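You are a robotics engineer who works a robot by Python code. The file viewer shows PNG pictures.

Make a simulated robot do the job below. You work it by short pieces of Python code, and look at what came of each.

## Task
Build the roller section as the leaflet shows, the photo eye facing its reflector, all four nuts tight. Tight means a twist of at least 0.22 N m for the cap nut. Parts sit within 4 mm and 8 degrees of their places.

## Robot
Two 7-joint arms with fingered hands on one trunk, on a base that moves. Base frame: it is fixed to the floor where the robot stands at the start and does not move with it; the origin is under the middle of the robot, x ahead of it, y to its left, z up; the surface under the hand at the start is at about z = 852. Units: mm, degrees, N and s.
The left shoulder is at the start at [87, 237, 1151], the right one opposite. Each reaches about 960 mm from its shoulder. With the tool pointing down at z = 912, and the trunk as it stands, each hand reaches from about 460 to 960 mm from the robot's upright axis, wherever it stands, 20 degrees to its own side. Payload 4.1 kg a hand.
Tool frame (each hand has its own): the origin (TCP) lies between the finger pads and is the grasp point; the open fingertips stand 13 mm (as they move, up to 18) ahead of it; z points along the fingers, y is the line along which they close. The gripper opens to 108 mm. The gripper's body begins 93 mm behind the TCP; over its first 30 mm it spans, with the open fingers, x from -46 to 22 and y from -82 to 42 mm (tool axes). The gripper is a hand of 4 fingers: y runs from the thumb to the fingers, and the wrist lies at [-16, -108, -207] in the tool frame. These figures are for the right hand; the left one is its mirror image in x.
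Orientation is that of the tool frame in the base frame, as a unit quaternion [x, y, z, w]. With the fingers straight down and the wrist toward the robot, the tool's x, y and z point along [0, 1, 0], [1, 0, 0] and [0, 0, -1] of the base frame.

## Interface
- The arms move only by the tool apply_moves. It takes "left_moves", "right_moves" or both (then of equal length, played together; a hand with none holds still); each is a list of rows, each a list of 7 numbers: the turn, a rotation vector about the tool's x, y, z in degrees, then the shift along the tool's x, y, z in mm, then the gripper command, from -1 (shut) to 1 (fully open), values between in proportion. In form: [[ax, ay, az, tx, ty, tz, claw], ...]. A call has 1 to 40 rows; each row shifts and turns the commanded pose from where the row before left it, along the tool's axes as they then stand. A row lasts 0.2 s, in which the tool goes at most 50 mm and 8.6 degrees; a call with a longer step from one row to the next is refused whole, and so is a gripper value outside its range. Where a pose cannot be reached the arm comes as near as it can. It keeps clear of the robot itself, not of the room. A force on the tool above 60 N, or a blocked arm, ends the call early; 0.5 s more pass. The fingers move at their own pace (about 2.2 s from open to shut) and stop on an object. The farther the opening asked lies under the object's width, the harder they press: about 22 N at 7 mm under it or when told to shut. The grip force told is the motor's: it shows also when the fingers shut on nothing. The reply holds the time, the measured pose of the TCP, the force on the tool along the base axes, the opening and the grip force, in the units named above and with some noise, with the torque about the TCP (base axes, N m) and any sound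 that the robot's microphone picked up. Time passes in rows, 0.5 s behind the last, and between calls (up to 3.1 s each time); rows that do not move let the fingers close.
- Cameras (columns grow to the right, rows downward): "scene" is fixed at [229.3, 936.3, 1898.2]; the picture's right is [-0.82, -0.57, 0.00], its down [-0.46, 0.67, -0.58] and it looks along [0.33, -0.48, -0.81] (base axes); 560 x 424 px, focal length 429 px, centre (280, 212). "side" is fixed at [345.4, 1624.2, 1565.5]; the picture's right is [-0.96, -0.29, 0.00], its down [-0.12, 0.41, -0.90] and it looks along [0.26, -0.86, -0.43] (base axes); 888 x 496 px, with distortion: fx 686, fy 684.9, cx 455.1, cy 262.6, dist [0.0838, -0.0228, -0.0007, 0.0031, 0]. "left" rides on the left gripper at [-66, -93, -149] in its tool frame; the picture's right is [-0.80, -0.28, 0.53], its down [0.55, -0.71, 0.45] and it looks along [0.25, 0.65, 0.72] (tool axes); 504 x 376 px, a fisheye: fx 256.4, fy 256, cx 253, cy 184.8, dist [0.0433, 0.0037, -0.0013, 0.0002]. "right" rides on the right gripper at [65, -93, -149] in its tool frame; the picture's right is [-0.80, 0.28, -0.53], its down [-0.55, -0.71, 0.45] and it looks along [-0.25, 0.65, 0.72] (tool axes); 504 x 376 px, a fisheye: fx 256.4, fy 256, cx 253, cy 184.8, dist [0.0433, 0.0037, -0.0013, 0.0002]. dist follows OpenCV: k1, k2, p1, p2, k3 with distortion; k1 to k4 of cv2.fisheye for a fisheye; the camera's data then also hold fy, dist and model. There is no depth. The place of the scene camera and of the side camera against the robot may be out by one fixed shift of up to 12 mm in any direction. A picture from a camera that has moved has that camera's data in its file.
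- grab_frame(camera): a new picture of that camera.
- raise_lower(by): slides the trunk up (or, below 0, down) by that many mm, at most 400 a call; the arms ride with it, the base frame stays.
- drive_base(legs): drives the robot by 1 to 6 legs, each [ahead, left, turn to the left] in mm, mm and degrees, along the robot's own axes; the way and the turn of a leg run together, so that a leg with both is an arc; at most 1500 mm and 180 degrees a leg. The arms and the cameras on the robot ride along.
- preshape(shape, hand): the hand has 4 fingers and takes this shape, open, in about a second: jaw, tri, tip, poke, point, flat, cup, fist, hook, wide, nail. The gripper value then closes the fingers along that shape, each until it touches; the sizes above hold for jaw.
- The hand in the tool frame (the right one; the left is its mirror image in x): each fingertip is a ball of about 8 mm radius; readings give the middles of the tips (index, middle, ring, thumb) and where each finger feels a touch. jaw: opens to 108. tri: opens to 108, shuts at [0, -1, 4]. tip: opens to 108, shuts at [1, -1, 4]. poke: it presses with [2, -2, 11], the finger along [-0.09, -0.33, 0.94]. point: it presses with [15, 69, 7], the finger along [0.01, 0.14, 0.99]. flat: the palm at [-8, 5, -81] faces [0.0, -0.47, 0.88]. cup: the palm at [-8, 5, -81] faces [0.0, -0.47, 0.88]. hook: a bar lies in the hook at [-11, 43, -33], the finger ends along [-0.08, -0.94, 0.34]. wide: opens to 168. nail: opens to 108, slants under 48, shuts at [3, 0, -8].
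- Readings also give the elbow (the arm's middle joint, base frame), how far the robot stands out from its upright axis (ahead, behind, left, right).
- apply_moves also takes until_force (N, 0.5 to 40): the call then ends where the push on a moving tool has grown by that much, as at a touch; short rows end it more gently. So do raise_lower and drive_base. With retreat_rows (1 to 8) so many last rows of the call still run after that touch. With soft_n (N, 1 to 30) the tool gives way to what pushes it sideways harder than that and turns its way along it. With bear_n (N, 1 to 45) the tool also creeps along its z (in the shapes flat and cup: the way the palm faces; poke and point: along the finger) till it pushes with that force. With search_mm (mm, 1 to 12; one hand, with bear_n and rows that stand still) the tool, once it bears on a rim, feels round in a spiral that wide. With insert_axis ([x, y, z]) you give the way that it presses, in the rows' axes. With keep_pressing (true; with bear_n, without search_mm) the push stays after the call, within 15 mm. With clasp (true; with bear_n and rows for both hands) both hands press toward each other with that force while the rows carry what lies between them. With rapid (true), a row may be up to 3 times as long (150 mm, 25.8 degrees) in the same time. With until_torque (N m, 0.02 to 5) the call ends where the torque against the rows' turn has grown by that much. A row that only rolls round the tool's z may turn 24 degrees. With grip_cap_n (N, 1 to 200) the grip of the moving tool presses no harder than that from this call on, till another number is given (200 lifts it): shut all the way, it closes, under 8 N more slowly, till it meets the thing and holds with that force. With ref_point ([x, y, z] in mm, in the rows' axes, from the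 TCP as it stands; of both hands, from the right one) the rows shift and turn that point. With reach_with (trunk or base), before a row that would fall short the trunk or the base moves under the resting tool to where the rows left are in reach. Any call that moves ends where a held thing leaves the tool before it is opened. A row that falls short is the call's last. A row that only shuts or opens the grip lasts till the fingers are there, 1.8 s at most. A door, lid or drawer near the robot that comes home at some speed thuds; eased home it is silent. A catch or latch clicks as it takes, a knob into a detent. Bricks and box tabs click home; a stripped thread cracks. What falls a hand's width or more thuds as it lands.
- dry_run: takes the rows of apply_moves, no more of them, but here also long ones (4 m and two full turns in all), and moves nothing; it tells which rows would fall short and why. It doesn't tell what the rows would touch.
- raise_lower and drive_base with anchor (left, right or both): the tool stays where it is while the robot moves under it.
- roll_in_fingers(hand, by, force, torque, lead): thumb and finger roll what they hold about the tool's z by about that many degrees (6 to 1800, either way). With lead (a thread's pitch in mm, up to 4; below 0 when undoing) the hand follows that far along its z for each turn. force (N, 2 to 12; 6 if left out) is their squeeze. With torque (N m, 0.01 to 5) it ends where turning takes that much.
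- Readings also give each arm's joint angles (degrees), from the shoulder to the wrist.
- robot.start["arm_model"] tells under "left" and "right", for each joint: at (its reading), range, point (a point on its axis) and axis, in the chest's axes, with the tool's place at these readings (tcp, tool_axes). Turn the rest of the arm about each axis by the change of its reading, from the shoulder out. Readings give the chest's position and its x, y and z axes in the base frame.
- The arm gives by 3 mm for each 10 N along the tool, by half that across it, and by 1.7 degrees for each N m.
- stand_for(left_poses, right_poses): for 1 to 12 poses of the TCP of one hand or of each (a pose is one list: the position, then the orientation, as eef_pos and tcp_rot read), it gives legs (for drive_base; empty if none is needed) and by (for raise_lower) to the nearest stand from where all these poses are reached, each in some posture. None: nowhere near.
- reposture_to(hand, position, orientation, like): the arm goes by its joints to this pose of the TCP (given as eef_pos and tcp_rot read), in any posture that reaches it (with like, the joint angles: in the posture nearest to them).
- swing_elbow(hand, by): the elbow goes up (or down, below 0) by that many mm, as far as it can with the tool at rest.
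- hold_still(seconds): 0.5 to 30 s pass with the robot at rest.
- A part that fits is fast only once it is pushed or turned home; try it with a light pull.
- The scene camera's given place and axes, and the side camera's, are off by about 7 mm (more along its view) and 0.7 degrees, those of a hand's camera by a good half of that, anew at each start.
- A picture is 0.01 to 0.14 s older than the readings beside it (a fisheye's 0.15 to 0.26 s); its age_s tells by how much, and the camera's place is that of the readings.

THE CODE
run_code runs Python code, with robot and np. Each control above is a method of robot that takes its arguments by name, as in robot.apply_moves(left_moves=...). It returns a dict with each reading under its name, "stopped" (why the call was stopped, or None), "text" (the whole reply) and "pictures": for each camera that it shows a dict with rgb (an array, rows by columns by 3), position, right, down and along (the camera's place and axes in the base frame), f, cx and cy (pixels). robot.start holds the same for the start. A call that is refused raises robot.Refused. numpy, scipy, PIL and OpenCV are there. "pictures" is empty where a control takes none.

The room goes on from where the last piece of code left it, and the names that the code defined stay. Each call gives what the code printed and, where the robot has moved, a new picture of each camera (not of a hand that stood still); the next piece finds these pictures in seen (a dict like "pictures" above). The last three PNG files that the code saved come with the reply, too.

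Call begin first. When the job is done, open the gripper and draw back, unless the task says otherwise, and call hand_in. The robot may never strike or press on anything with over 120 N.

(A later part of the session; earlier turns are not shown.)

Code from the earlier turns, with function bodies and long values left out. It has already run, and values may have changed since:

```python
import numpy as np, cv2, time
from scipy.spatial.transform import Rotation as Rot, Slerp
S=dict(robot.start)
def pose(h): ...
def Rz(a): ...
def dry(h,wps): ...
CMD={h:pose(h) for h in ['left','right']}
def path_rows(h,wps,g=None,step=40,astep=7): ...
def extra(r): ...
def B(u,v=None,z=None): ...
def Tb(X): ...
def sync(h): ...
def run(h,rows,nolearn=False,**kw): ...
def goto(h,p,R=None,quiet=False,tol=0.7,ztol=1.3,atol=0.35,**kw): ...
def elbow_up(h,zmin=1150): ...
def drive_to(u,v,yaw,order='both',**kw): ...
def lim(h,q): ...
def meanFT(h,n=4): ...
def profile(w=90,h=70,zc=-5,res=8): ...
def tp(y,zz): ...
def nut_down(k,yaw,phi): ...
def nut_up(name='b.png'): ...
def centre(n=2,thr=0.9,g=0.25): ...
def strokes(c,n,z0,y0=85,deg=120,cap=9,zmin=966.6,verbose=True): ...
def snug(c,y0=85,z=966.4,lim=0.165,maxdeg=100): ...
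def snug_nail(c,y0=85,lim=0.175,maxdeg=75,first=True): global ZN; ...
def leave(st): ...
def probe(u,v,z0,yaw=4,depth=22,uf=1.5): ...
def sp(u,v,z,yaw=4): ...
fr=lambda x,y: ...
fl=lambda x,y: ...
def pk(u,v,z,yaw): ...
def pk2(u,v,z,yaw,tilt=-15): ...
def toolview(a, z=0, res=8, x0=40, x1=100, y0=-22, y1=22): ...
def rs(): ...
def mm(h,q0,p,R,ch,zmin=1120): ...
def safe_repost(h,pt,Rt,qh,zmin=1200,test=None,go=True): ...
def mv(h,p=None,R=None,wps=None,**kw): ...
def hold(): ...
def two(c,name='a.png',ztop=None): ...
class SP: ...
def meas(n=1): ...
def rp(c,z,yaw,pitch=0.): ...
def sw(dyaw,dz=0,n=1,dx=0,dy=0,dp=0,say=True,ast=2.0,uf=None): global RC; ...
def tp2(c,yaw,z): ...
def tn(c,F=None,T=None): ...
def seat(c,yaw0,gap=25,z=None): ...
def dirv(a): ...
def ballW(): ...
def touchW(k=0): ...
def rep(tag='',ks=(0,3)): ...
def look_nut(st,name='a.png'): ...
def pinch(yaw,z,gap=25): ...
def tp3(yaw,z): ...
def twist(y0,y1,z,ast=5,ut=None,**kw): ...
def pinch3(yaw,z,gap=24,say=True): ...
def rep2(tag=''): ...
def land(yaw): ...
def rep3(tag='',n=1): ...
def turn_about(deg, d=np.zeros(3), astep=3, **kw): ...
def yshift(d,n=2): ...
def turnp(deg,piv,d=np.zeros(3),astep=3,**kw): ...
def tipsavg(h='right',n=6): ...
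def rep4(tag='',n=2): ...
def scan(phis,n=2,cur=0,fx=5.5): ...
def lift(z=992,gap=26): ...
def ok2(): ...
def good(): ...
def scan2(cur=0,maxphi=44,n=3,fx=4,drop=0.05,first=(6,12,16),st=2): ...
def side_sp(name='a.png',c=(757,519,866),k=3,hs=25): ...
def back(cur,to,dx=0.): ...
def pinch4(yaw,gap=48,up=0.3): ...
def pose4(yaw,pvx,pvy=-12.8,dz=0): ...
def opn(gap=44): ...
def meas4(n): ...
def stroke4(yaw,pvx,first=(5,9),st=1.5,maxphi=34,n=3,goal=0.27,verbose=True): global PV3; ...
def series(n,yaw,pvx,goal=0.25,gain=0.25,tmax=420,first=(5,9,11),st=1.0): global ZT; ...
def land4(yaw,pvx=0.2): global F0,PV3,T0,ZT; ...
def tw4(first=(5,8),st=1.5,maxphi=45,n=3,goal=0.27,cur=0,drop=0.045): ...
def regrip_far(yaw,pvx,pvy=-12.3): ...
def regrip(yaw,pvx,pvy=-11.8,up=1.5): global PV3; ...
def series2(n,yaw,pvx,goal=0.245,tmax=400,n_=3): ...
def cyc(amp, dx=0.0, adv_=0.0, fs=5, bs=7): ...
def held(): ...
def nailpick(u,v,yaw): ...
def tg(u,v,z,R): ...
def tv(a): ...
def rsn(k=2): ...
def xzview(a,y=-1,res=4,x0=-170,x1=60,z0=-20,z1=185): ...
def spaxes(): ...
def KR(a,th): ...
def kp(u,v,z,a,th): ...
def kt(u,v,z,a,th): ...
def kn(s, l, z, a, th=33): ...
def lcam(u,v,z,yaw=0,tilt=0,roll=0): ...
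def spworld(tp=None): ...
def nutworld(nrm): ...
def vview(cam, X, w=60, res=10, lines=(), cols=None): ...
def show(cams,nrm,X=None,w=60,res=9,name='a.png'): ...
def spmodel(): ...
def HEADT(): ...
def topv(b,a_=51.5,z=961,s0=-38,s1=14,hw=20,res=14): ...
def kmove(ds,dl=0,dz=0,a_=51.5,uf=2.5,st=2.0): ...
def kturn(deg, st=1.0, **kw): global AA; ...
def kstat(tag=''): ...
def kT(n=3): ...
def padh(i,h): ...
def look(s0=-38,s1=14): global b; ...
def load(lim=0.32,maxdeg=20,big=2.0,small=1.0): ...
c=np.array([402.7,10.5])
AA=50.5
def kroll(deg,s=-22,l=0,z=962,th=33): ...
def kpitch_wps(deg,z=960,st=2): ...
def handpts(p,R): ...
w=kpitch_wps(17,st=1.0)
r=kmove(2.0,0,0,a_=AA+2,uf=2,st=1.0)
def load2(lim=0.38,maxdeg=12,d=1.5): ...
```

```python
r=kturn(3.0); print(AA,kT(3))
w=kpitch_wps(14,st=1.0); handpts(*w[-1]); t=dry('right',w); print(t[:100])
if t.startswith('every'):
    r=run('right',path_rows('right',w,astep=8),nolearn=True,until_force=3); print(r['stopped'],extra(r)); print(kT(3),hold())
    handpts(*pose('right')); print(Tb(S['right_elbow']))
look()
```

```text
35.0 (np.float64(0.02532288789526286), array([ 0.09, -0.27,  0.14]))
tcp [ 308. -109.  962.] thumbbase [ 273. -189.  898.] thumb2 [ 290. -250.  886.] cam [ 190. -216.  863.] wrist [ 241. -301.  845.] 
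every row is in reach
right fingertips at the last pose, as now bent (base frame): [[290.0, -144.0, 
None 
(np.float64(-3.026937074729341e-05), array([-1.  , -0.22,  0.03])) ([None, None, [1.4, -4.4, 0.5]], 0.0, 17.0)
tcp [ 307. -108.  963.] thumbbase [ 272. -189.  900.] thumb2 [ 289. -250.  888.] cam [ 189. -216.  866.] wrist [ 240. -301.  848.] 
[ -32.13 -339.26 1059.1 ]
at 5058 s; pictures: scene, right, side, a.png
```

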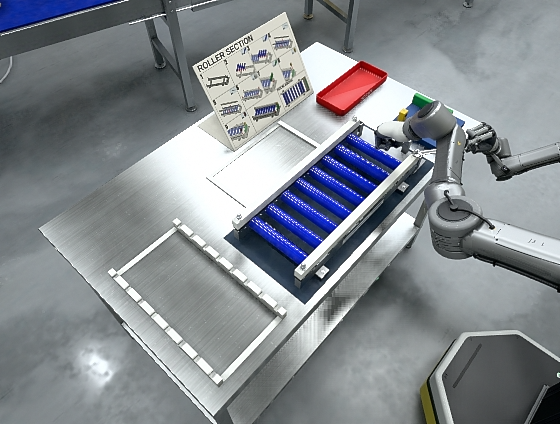

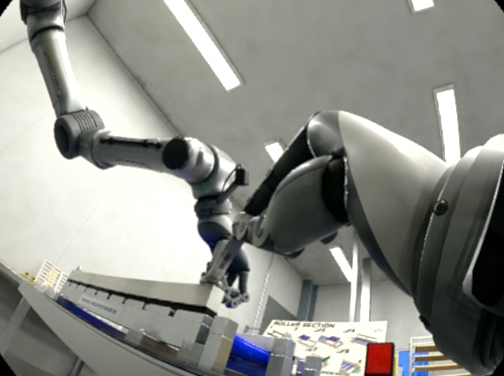

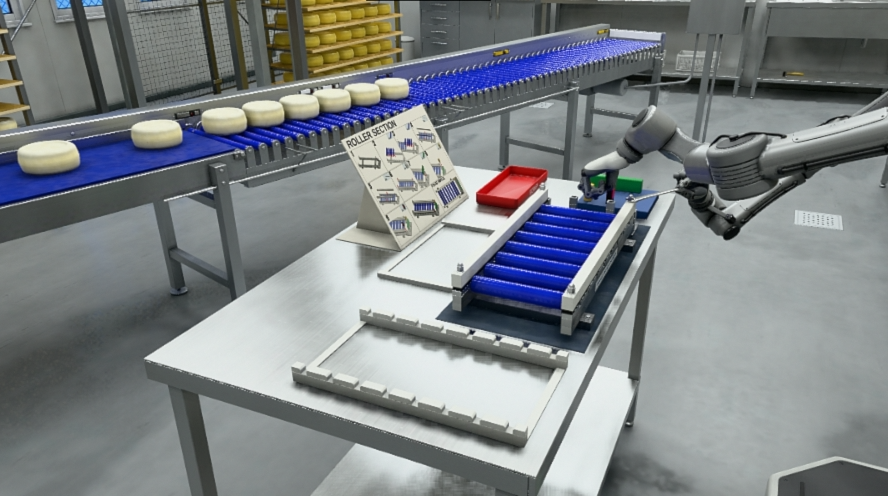

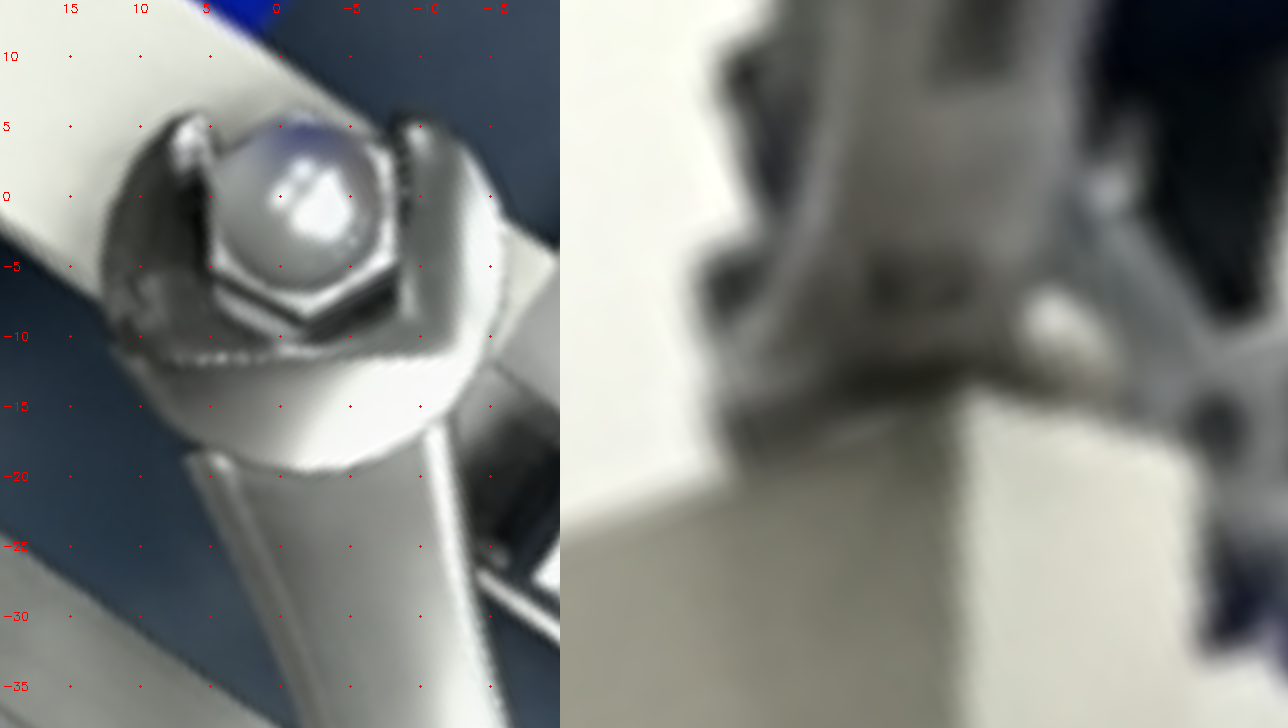

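```python
load2(0.39,8,d=1.0)
look()
```

```text
AA 34.0 T 0.074 [-0.11 -0.47  0.18]  
AA 33.0 T 0.177 [-0.78 -1.41  0.21]  
AA 32.0 T 0.324 [ 0.43 -2.06  0.16]  
AA 31.0 T 0.375 [ 1.64 -1.99  0.29]  
AA 30.0 T 0.331 [ 2.16 -1.63  0.21]  
AA 29.0 T 0.367 [ 2.52 -1.8   0.25]  
AA 28.0 T 0.345 [ 1.79 -1.84  0.35]  
AA 27.0 T 0.386 [ 2.59 -1.79  0.24]
at 5082 s; pictures: scene, right, side, a.png
```

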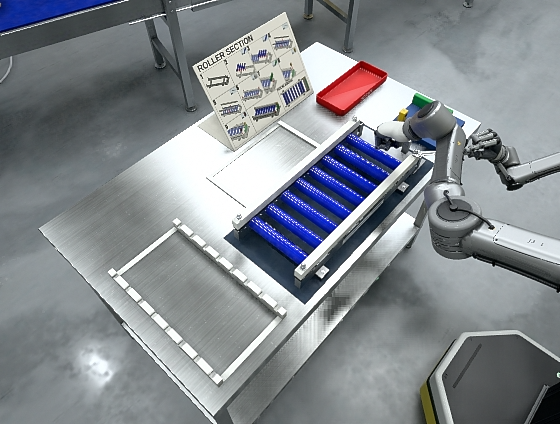

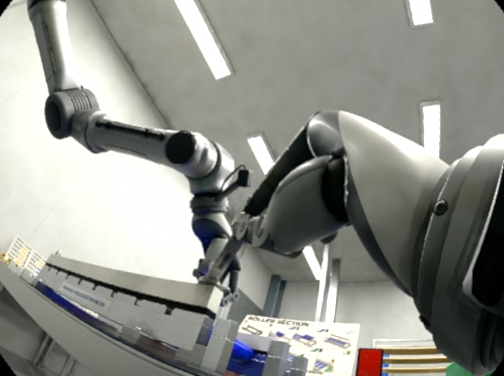

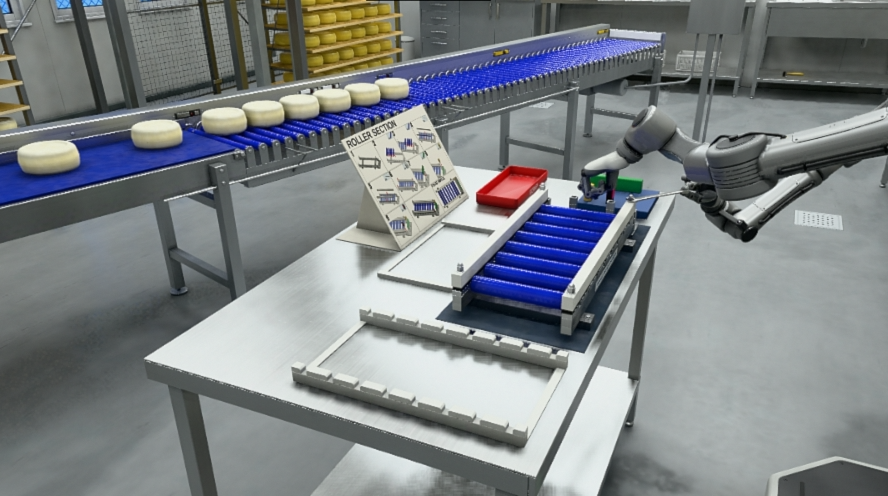

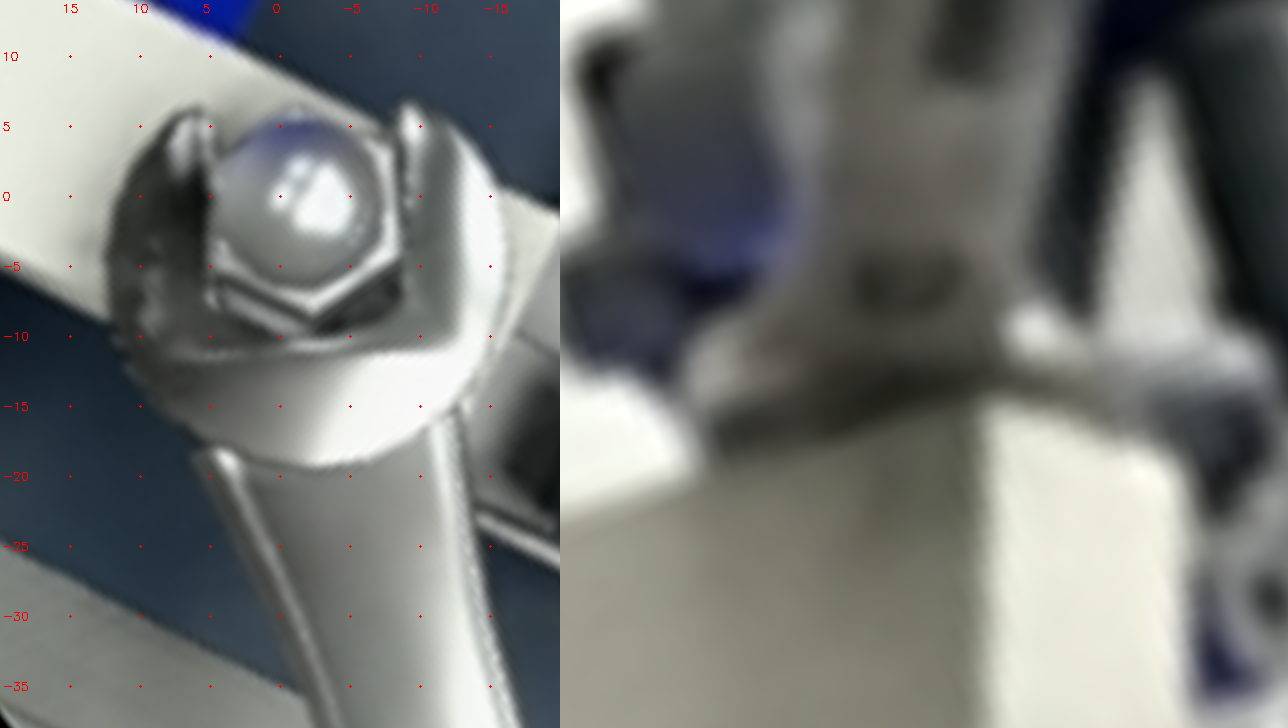

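```python
r=kturn(3.3); print(AA,kT(3))
w=kpitch_wps(-22,st=1.5)
r=run('right',path_rows('right',w,astep=8),nolearn=True,until_force=3); print(r['stopped'],extra(r)); print(kT(3),hold())
r=kmove(-8,0,1.5,a_=31,uf=3,st=1.5); print(r['stopped'],kT(2))
look()
```

```text
30.3 (np.float64(0.0210042388150759), array([-0.04, -0.06, -0.06]))
None 
(np.float64(0.07634656956737365), array([ 1.26, -0.03, -0.37])) ([None, None, [1.9, -2.9, 0.0]], 0.0, 16.8)
None (np.float64(0.051410685577466746), array([ 0.24, -0.22,  0.07]))
at 5093 s; pictures: scene, right, side, a.png
```

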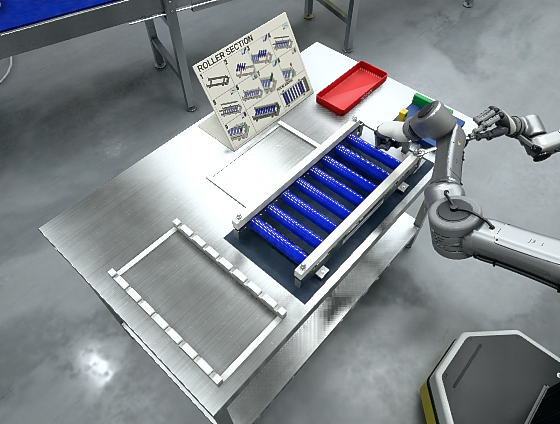

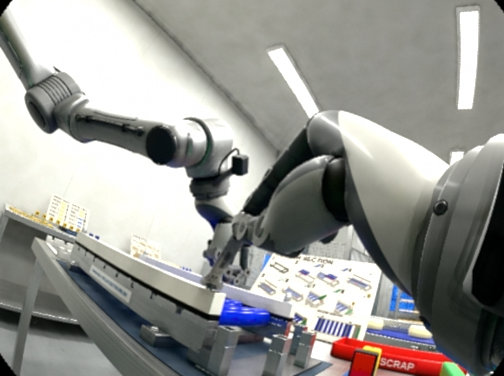

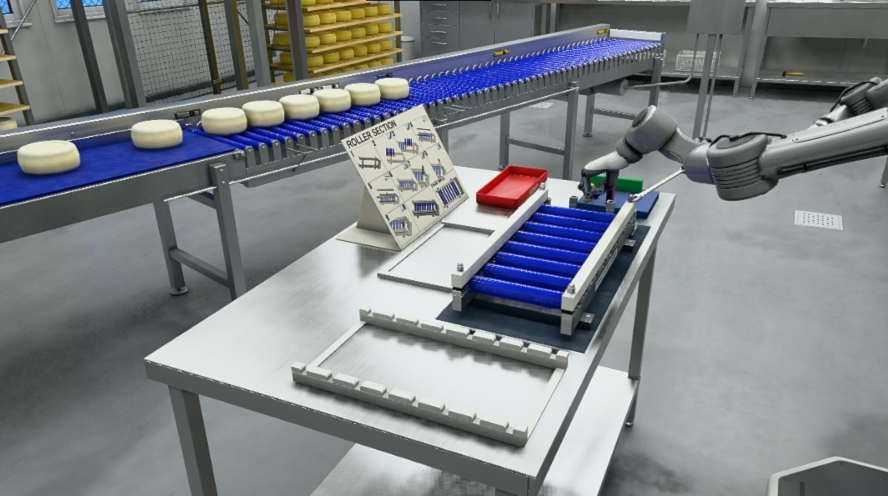

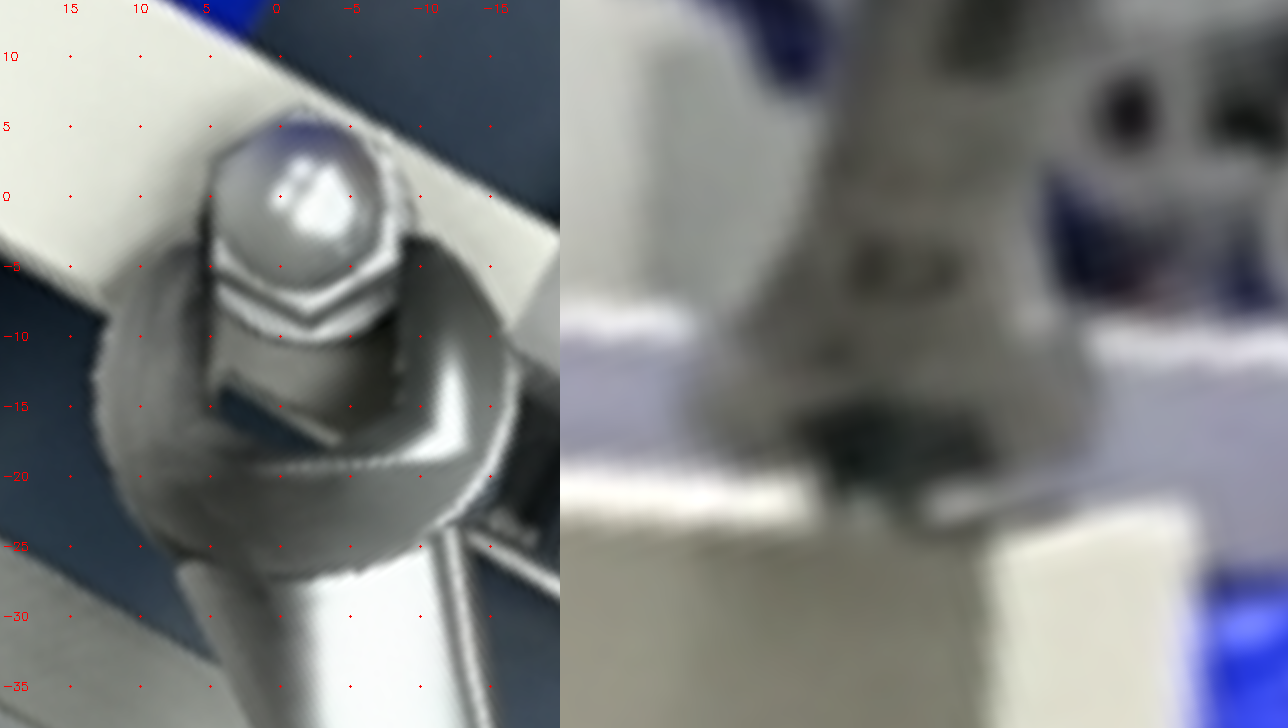

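```python
NR_DONE=(31,0.38)
r=kmove(-12,0,3,a_=31,uf=3,st=2); print(r['stopped'],kT(2))
def kpre(a,ds=0,dl=0,dz=0):
    # pre-engagement pose that worked at NR, for a nut whose corner points along a
    p,R=kn(-23,9.5,962,a+5.0); an=np.radians(a); t=np.radians(33); j=B(np.cos(t)*np.cos(an),np.cos(t)*np.sin(an),-np.sin(t))
    X=B(c[0]-22*np.cos(an),c[1]-22*np.sin(an),962); Q=Rot.from_rotvec(j*np.radians(4)); p=X+Q.apply(p-X); R=Q*R
    dl=dl+0.8
    return p+B(ds*np.cos(an)-dl*np.sin(an),ds*np.sin(an)+dl*np.cos(an),dz-1.0),R
r=kmove(0,0,30,a_=31,uf=None,st=6)
mv('right',wps=[kpre(35,-5,0,50)],step=20,astep=4)
mv('left',*lcam(c[0]-25,c[1]-14,1170))
elbow_up('right',1150); sync('right')
mv('right',wps=[kpre(a,-5,0,50) for a in (45,55,62)],step=20,astep=4)
print(hold(), Tb(S['right_elbow']), Tb(S['left_elbow']), S['right_joint angles'])
drive_to(-60,100,0)
c=np.array([628.3,10.4])
print(hold(), Tb(pose('right')[0]), Tb(pose('left')[0]), S['chest position'])
print(dry('right',[kpre(68,-5,0,50),kpre(68),kpre(68,17,0,-3)]+[kpre(x,17,0,-3) for x in (60,50,40,30,20,10)])[:200])
print(dry('left',[lcam(c[0]-25,c[1]-14,1100)])[:200])
```

```text
None (np.float64(0.029292779914699335), array([-0.02, -0.03,  0.39]))
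right t=5098.4 pos=[ 284.7 -149.6 1091. ] eul=[ 34.37 -60.79  23.9 ] F=[0.0, 1.1, -0.9] T=[-0.06, 0.03, 0.01] gap=0.0 gf=17.6 elb=[-140. -444. 1214.] stop=None 
left t=5099.3 pos=[ 474.1   -1.7 1021.5] eul=[-0.16 -0.01 -7.54] F=[-0.6, 0.5, 0.4] T=[-0.02, 0.03, 0.0] gap=0.1 gf=0.1 elb=[ 213.  338. 1208.] stop=None 
right t=5101.4 pos=[ 350.8 -190.3 1089.7] eul=[ 33.99 -60.51  51.4 ] F=[-0.4, -0.5, -1.6] T=[-0.05, -0.02, -0.01] gap=0.0 gf=17.3 elb=[  12. -371. 1206.] stop=None 
([None, None, [1.9, -2.9, 0.0]], 0.0, 17.3) [  61.87 -365.81 1206.3 ] [ 165.66  362.97 1207.7 ] [54.8, 54.8, -84.2, 53.6, 21.6, 86.7, 71.4]
base [-57.14  99.44] -0.1 None 
([None, None, [1.9, -2.9, 0.0]], 0.0, 16.8) [ 605.15 -165.61 1090.3 ] [ 703.05   38.75 1020.5 ] [-37.9, 103.7, 1308.9]
every row is in reach
right fingertips at the last pose, as now bent (base frame): [[502.0, -118.0, 1038.0], [455.0, -165.0, 1058.0], [457.0, -184.0, 1054.0], [497.0, -120.0, 1032.0]]
every row is in reach
left fingertips at the last pose, as now bent (base frame): [[707.0, -40.0, 972.0], [693.0, -20.0, 1014.0], [692.0, -3.0, 1020.0], [722.0, -44.0, 990.0]]
at 5104 s; pictures: scene, right, left, side
```

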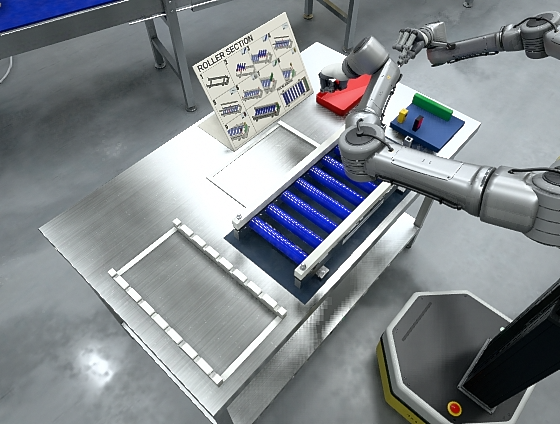

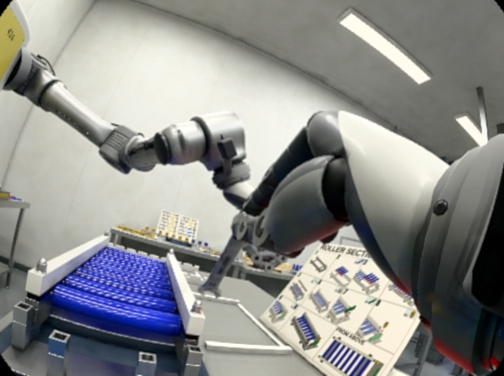

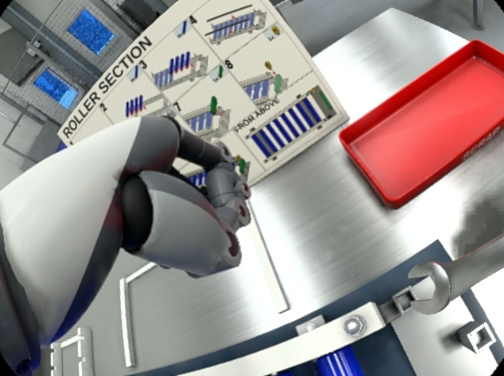

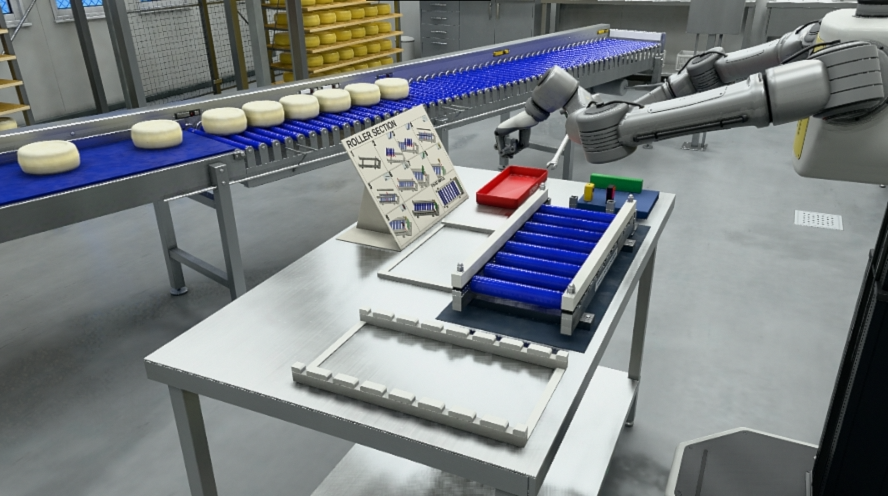

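```python
mv('left',*lcam(c[0]-25,c[1]-14,1100))
AA=68
mv('right',*kpre(AA,-5,0,50),step=20,astep=4)
r=goto('right',*kpre(AA,0,0,18))
F0,T0=meanFT('right',4); print(F0,T0,hold(),S['right_joint angles'])
look()
```

```text
left t=5105.2 pos=[699.6 -29.8 951.8] eul=[-0.09  0.08 -7.54] F=[0.0, 0.0, 0.3] T=[-0.01, -0.01, -0.01] gap=0.1 gf=0.1 elb=[ 430.  303. 1171.] stop=None 
right t=5106.8 pos=[ 588.9 -225.1 1089.2] eul=[ 34.19 -60.38  56.98] F=[-0.5, 0.4, -1.0] T=[-0.08, 0.02, -0.02] gap=0.0 gf=17.0 elb=[ 273. -393. 1193.] stop=None 
goto right True T [ 614.83 -140.19 1057.6 ] err [-0.07  0.52  0.32] [-0.15  0.23  0.01] elb [ 284. -367. 1172.] gap 0.0 tries 2
[-0.12  0.2  -0.67] [-0.05  0.   -0.01] ([None, None, [1.9, -2.9, 0.0]], 0.0, 17.0) [56.4, 42.6, -88.2, 34.4, 21.3, 98.7, 73.1]
at 5112 s; pictures: scene, right, left, side, a.png
```

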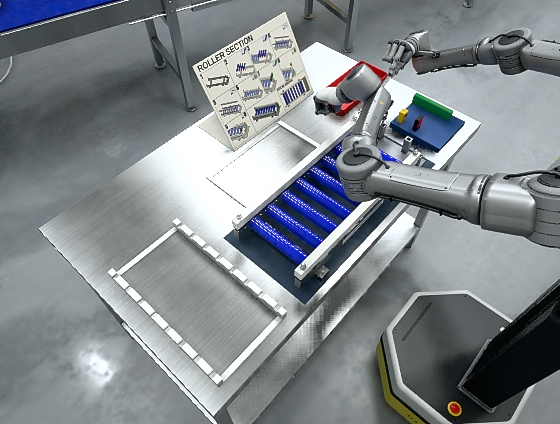

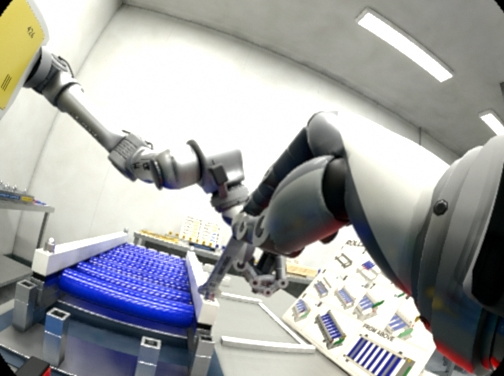

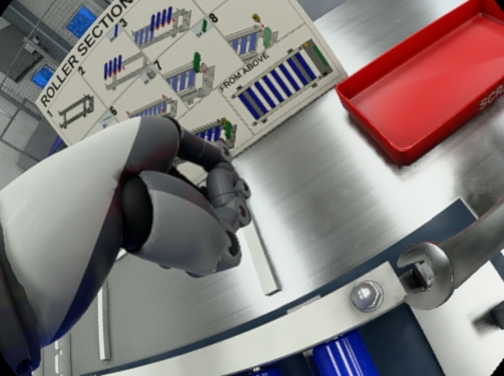

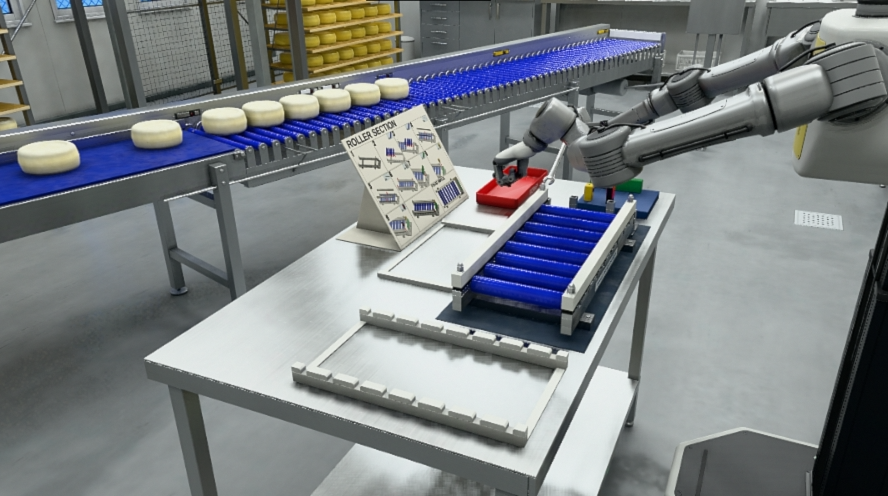

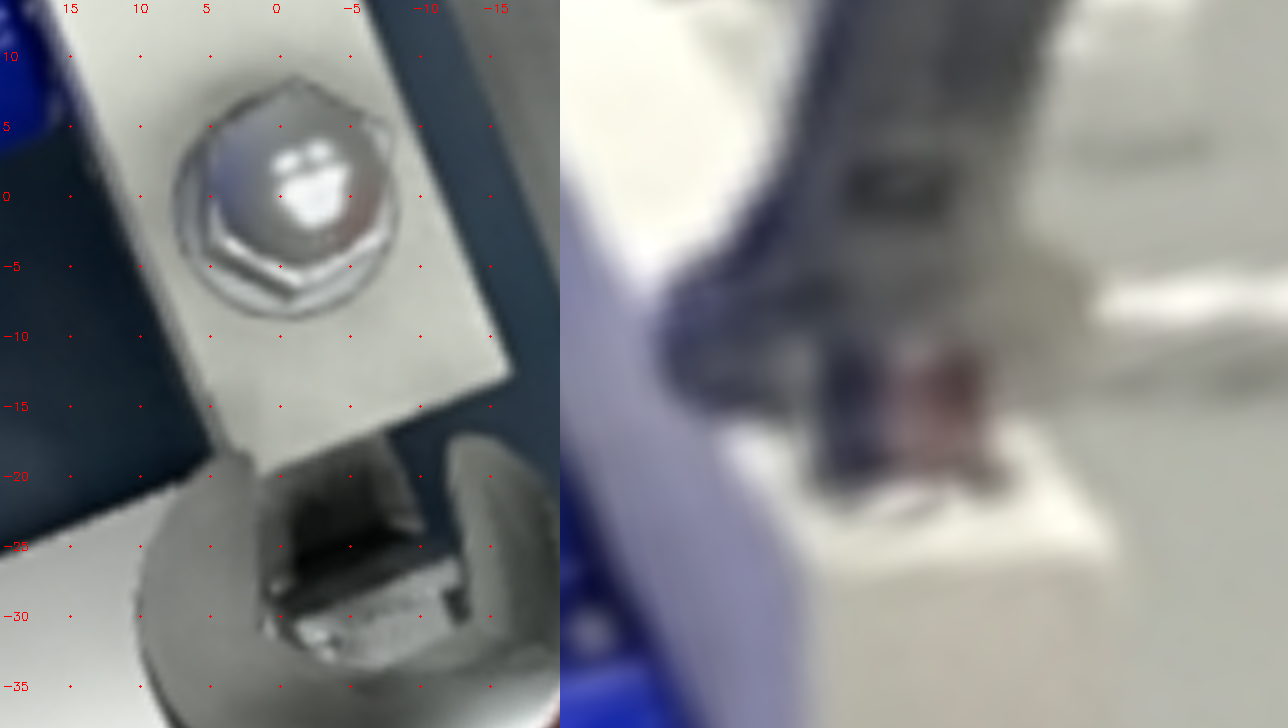

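```python
am=robot.start['arm_model']['right']
print([ (j['range']) for j in am['joints']] if 'joints' in am else am)
handpts(*CMD['right'])
```

```text
{'at': [99.34, 50.76, -56.11, 104.04, -103.63, 98.9, -108.19], 'range': [[-66.0, 170.0], [-23.0, 147.0], [-147.0, 147.0], [2.0, 144.0], [-164.0, 164.0], [-115.0, 115.0], [-172.0, 172.0]], 'point': [[65.7, -167.2, 0.3], [87.1, -233.3, 24.5], [181.4, -289.5, 58.3], [412.8, -393.8, 149.9], [456.7, -303.2, 194.8], [441.4, -72.2, 227.2], [474.7, -72.1, 183.5]], 'axis': [[-0.0011, -0.9557, 0.2942], [0.1657, -0.2904, -0.9425], [0.8211, -0.4887, 0.295], [-0.4422, -0.2177, 0.8701], [0.151, 0.9382, 0.3115], [-0.755, 0.3128, -0.5762], [0.607, 0.0013, -0.7947]], 'slides': [False, False, False, False, False, False, False], 'tcp': [550.9, -55.7, 21.0], 'tool_axes': [[-0.0003, 1.0, 0.0014], [1.0, 0.0003, 0.0066], [0.0066, 0.0015, -1.0]]}
tcp [ 615. -140. 1058.] thumbbase [ 620. -247. 1042.] thumb2 [ 667. -292. 1042.] cam [ 563. -320. 1055.] wrist [ 649. -371. 1043.]
at 5112 s; pictures: none, as the robot has not moved
```

```python
def kadj(pitch=0,roll=0,yaw=0,ds=0,dl=0,dz=0,s=-22,l=0,z=962,th=35):
    an=np.radians(AA); t=np.radians(th); j=B(np.cos(t)*np.cos(an),np.cos(t)*np.sin(an),-np.sin(t)); g=B(-np.sin(an),np.cos(an),0)
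    X=B(c[0]+s*np.cos(an)-l*np.sin(an),c[1]+s*np.sin(an)+l*np.cos(an),z); p,R=CMD['right']
    Q=Rz(yaw)*Rot.from_rotvec(-g*np.radians(pitch))*Rot.from_rotvec(j*np.radians(roll))
    d=B(ds*np.cos(an)-dl*np.sin(an),ds*np.sin(an)+dl*np.cos(an),dz)
    return run('right',path_rows('right',[(X+Q.apply(p-X)+d,Q*R)],astep=1.5,step=3),nolearn=True)
kadj(3,3,1.7,6.5,3.0,-3.5,s=-27,l=-4,z=966)
print(kT(2),hold()); handpts(*pose('right'))
look()
```

```text
(np.float64(0.020402443872970646), array([-0.16, -0.14,  0.06])) ([None, None, [1.9, -2.9, 0.0]], 0.0, 16.8)
tcp [ 619. -140. 1044.] thumbbase [ 624. -245. 1021.] thumb2 [ 671. -290. 1018.] cam [ 568. -319. 1031.] wrist [ 654. -369. 1014.]
at 5115 s; pictures: scene, right, side, a.png
```

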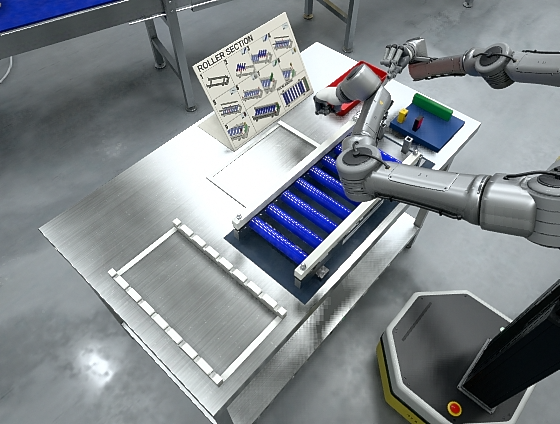

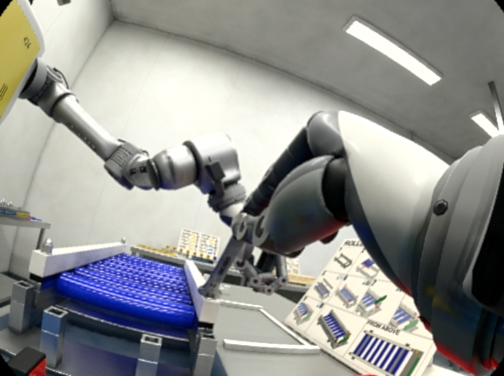

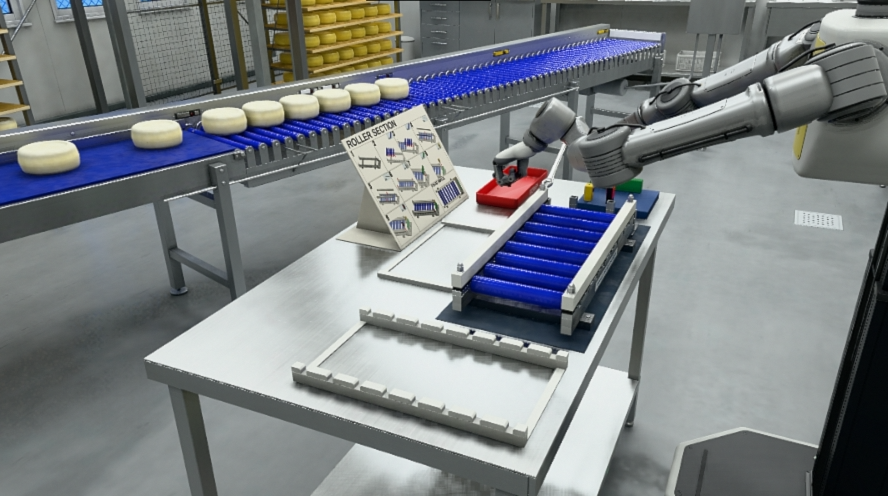

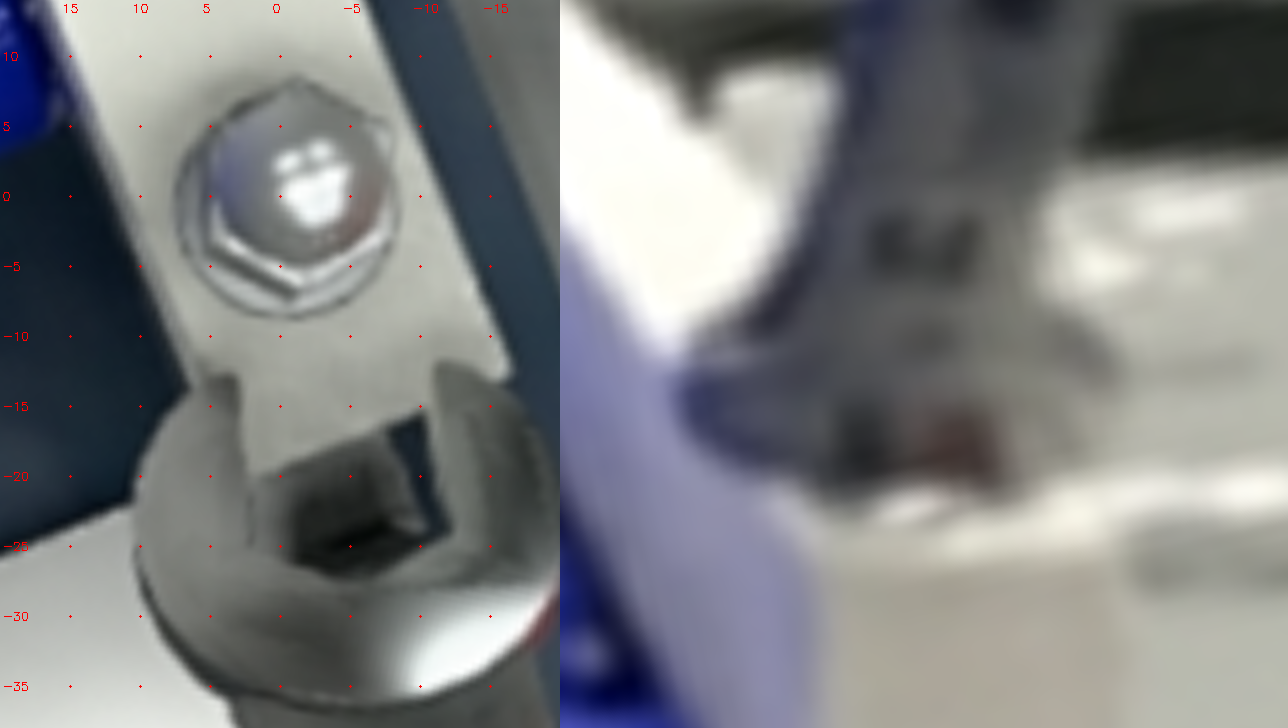

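```python
kadj(0,2.5,0,0,2.6,1.0,s=-21,l=-4,z=961)
r=kmove(19,0,0,a_=AA,uf=2.5,st=2.0); print(r['stopped'],extra(r)); print(kT(3), Tb(pose('right')[0]))
look()
```

```text
None 
(np.float64(0.01699846925156017), array([ 0.08, -0.13, -0.02])) [ 619.75 -121.36 1045.  ]
at 5122 s; pictures: scene, right, side, a.png
```

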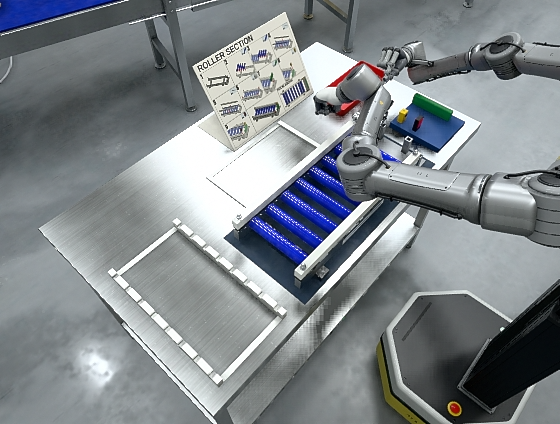

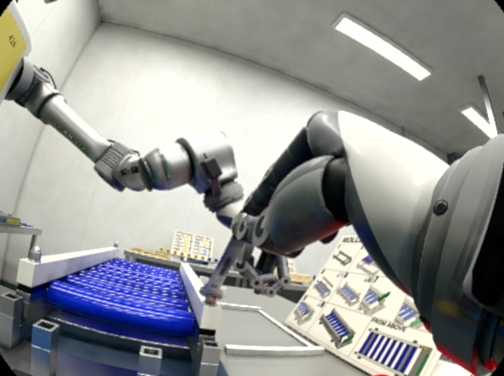

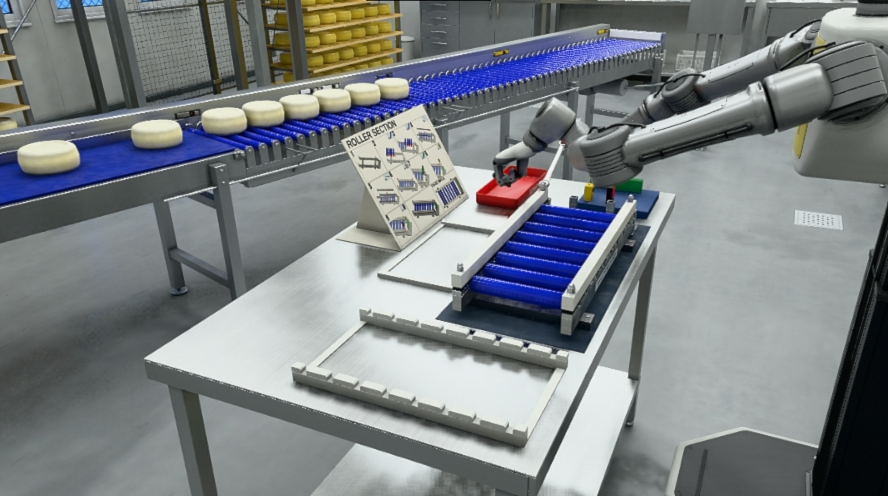

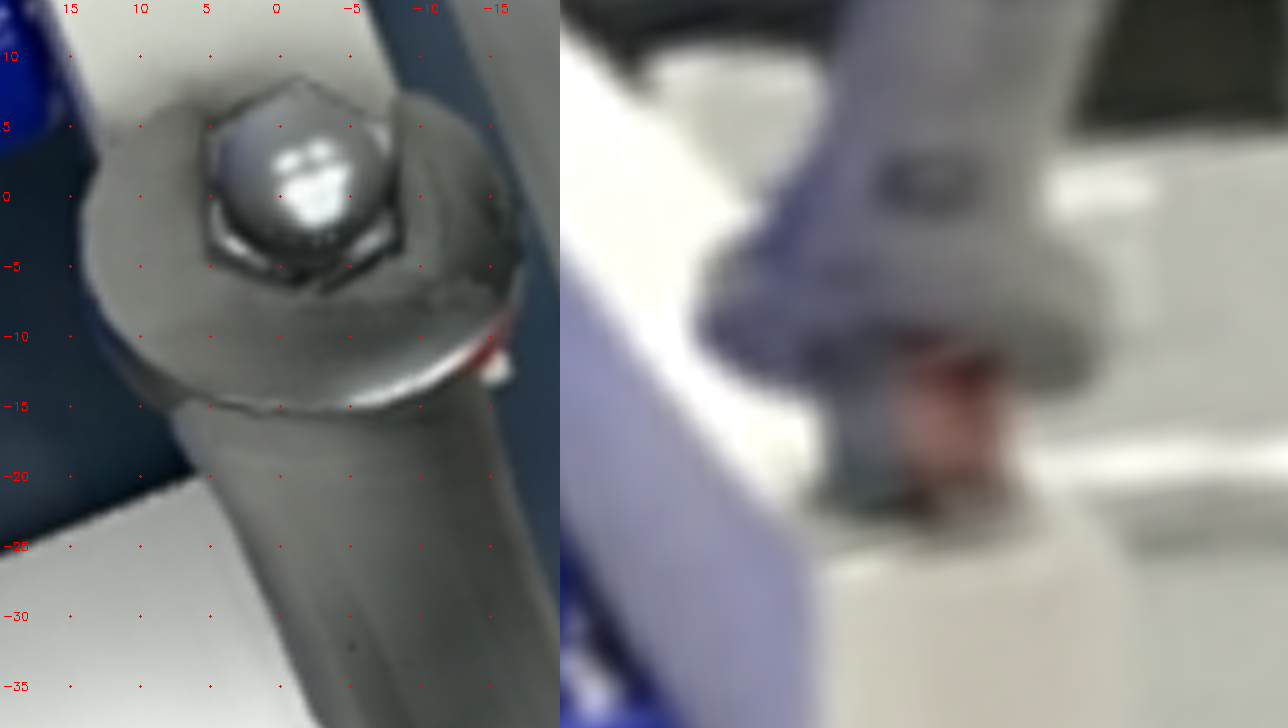

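```python
r=kmove(0,0,-4,a_=AA,uf=1.5,st=1.0); print(r['stopped'],kT(2))
load(0.33,14,big=2)
look()
```

```text
None (np.float64(0.02338708669293007), array([-1.19, -0.51,  0.74]))
AA 66.0 T 0.233 [ 2.21 -1.21 -1.06] 
AA 65.0 T 0.266 [ 3.51 -1.02 -2.29] 
AA 64.0 T 0.197 [ 2.32 -0.9  -1.26] 
AA 62.0 T 0.288 [ 3.23 -1.18 -1.83] 
AA 61.0 T 0.233 [ 3.25 -0.64 -2.27] 
AA 60.0 T 0.300 [ 2.42 -1.63 -1.13] 
AA 59.0 T 0.256 [ 3.82 -1.06 -1.63] 
AA 58.0 T 0.255 [ 2.96 -0.95 -1.9 ] 
AA 57.0 T 0.268 [ 3.52 -0.9  -2.1 ] 
AA 56.0 T 0.283 [ 2.35 -1.56 -1.38] 
AA 55.0 T 0.250 [ 2.61 -1.25 -1.43] 
AA 54.0 T 0.299 [ 3.77 -1.17 -2.24]
at 5156 s; pictures: scene, right, side, a.png
```

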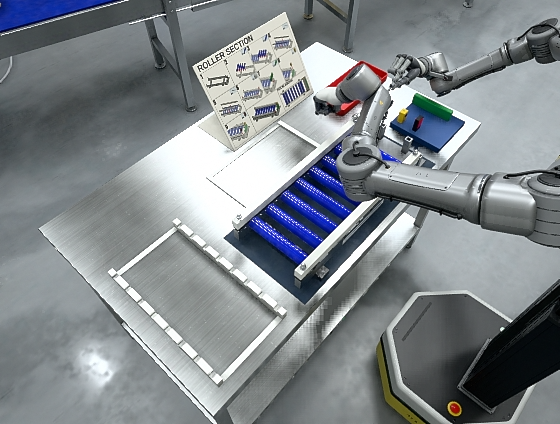

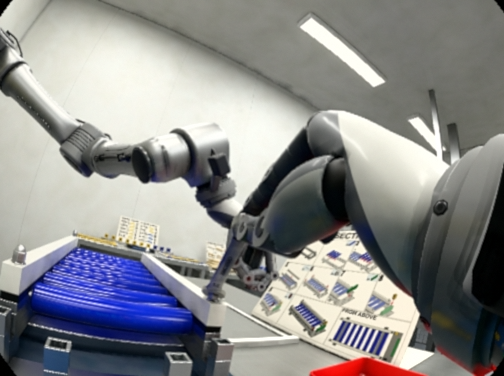

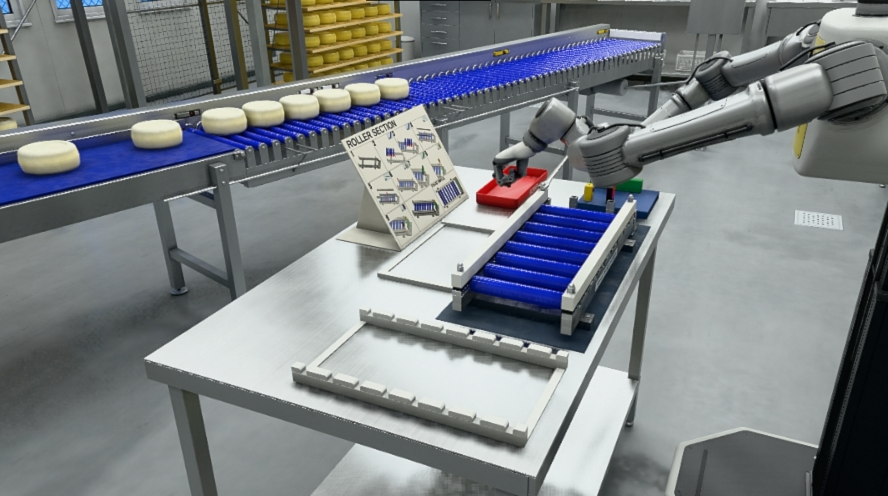

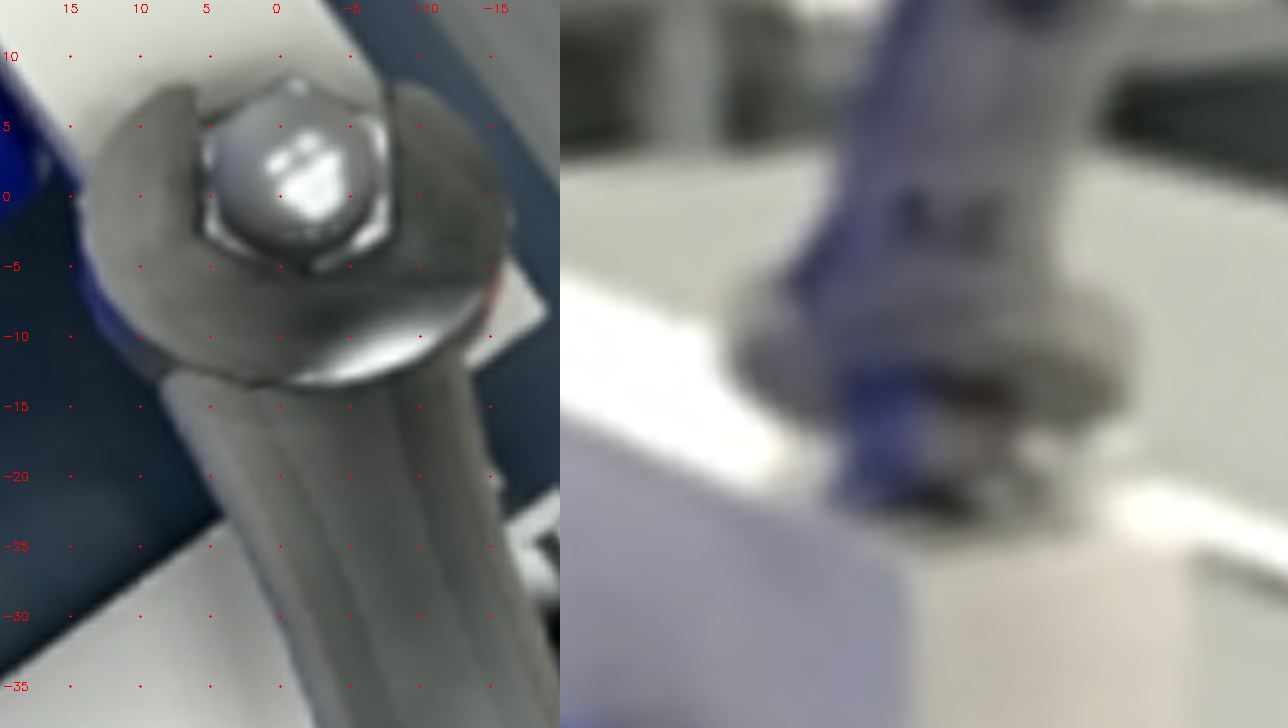

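```python
r=kmove(1.2,0,-0.8,a_=AA,uf=None); print(kT(2))
load2(0.345,18,d=2.0)
look()
```

```text
(np.float64(0.09102596055509328), array([-2.04, -1.11,  1.2 ]))
AA 52.0 T 0.258 [-1.49 -2.32  0.78]  
AA 50.0 T 0.342 [-1.25 -2.82  0.88]  
AA 48.0 T 0.346 [-1.45 -2.92  0.93]
at 5168 s; pictures: scene, right, side, a.png
```

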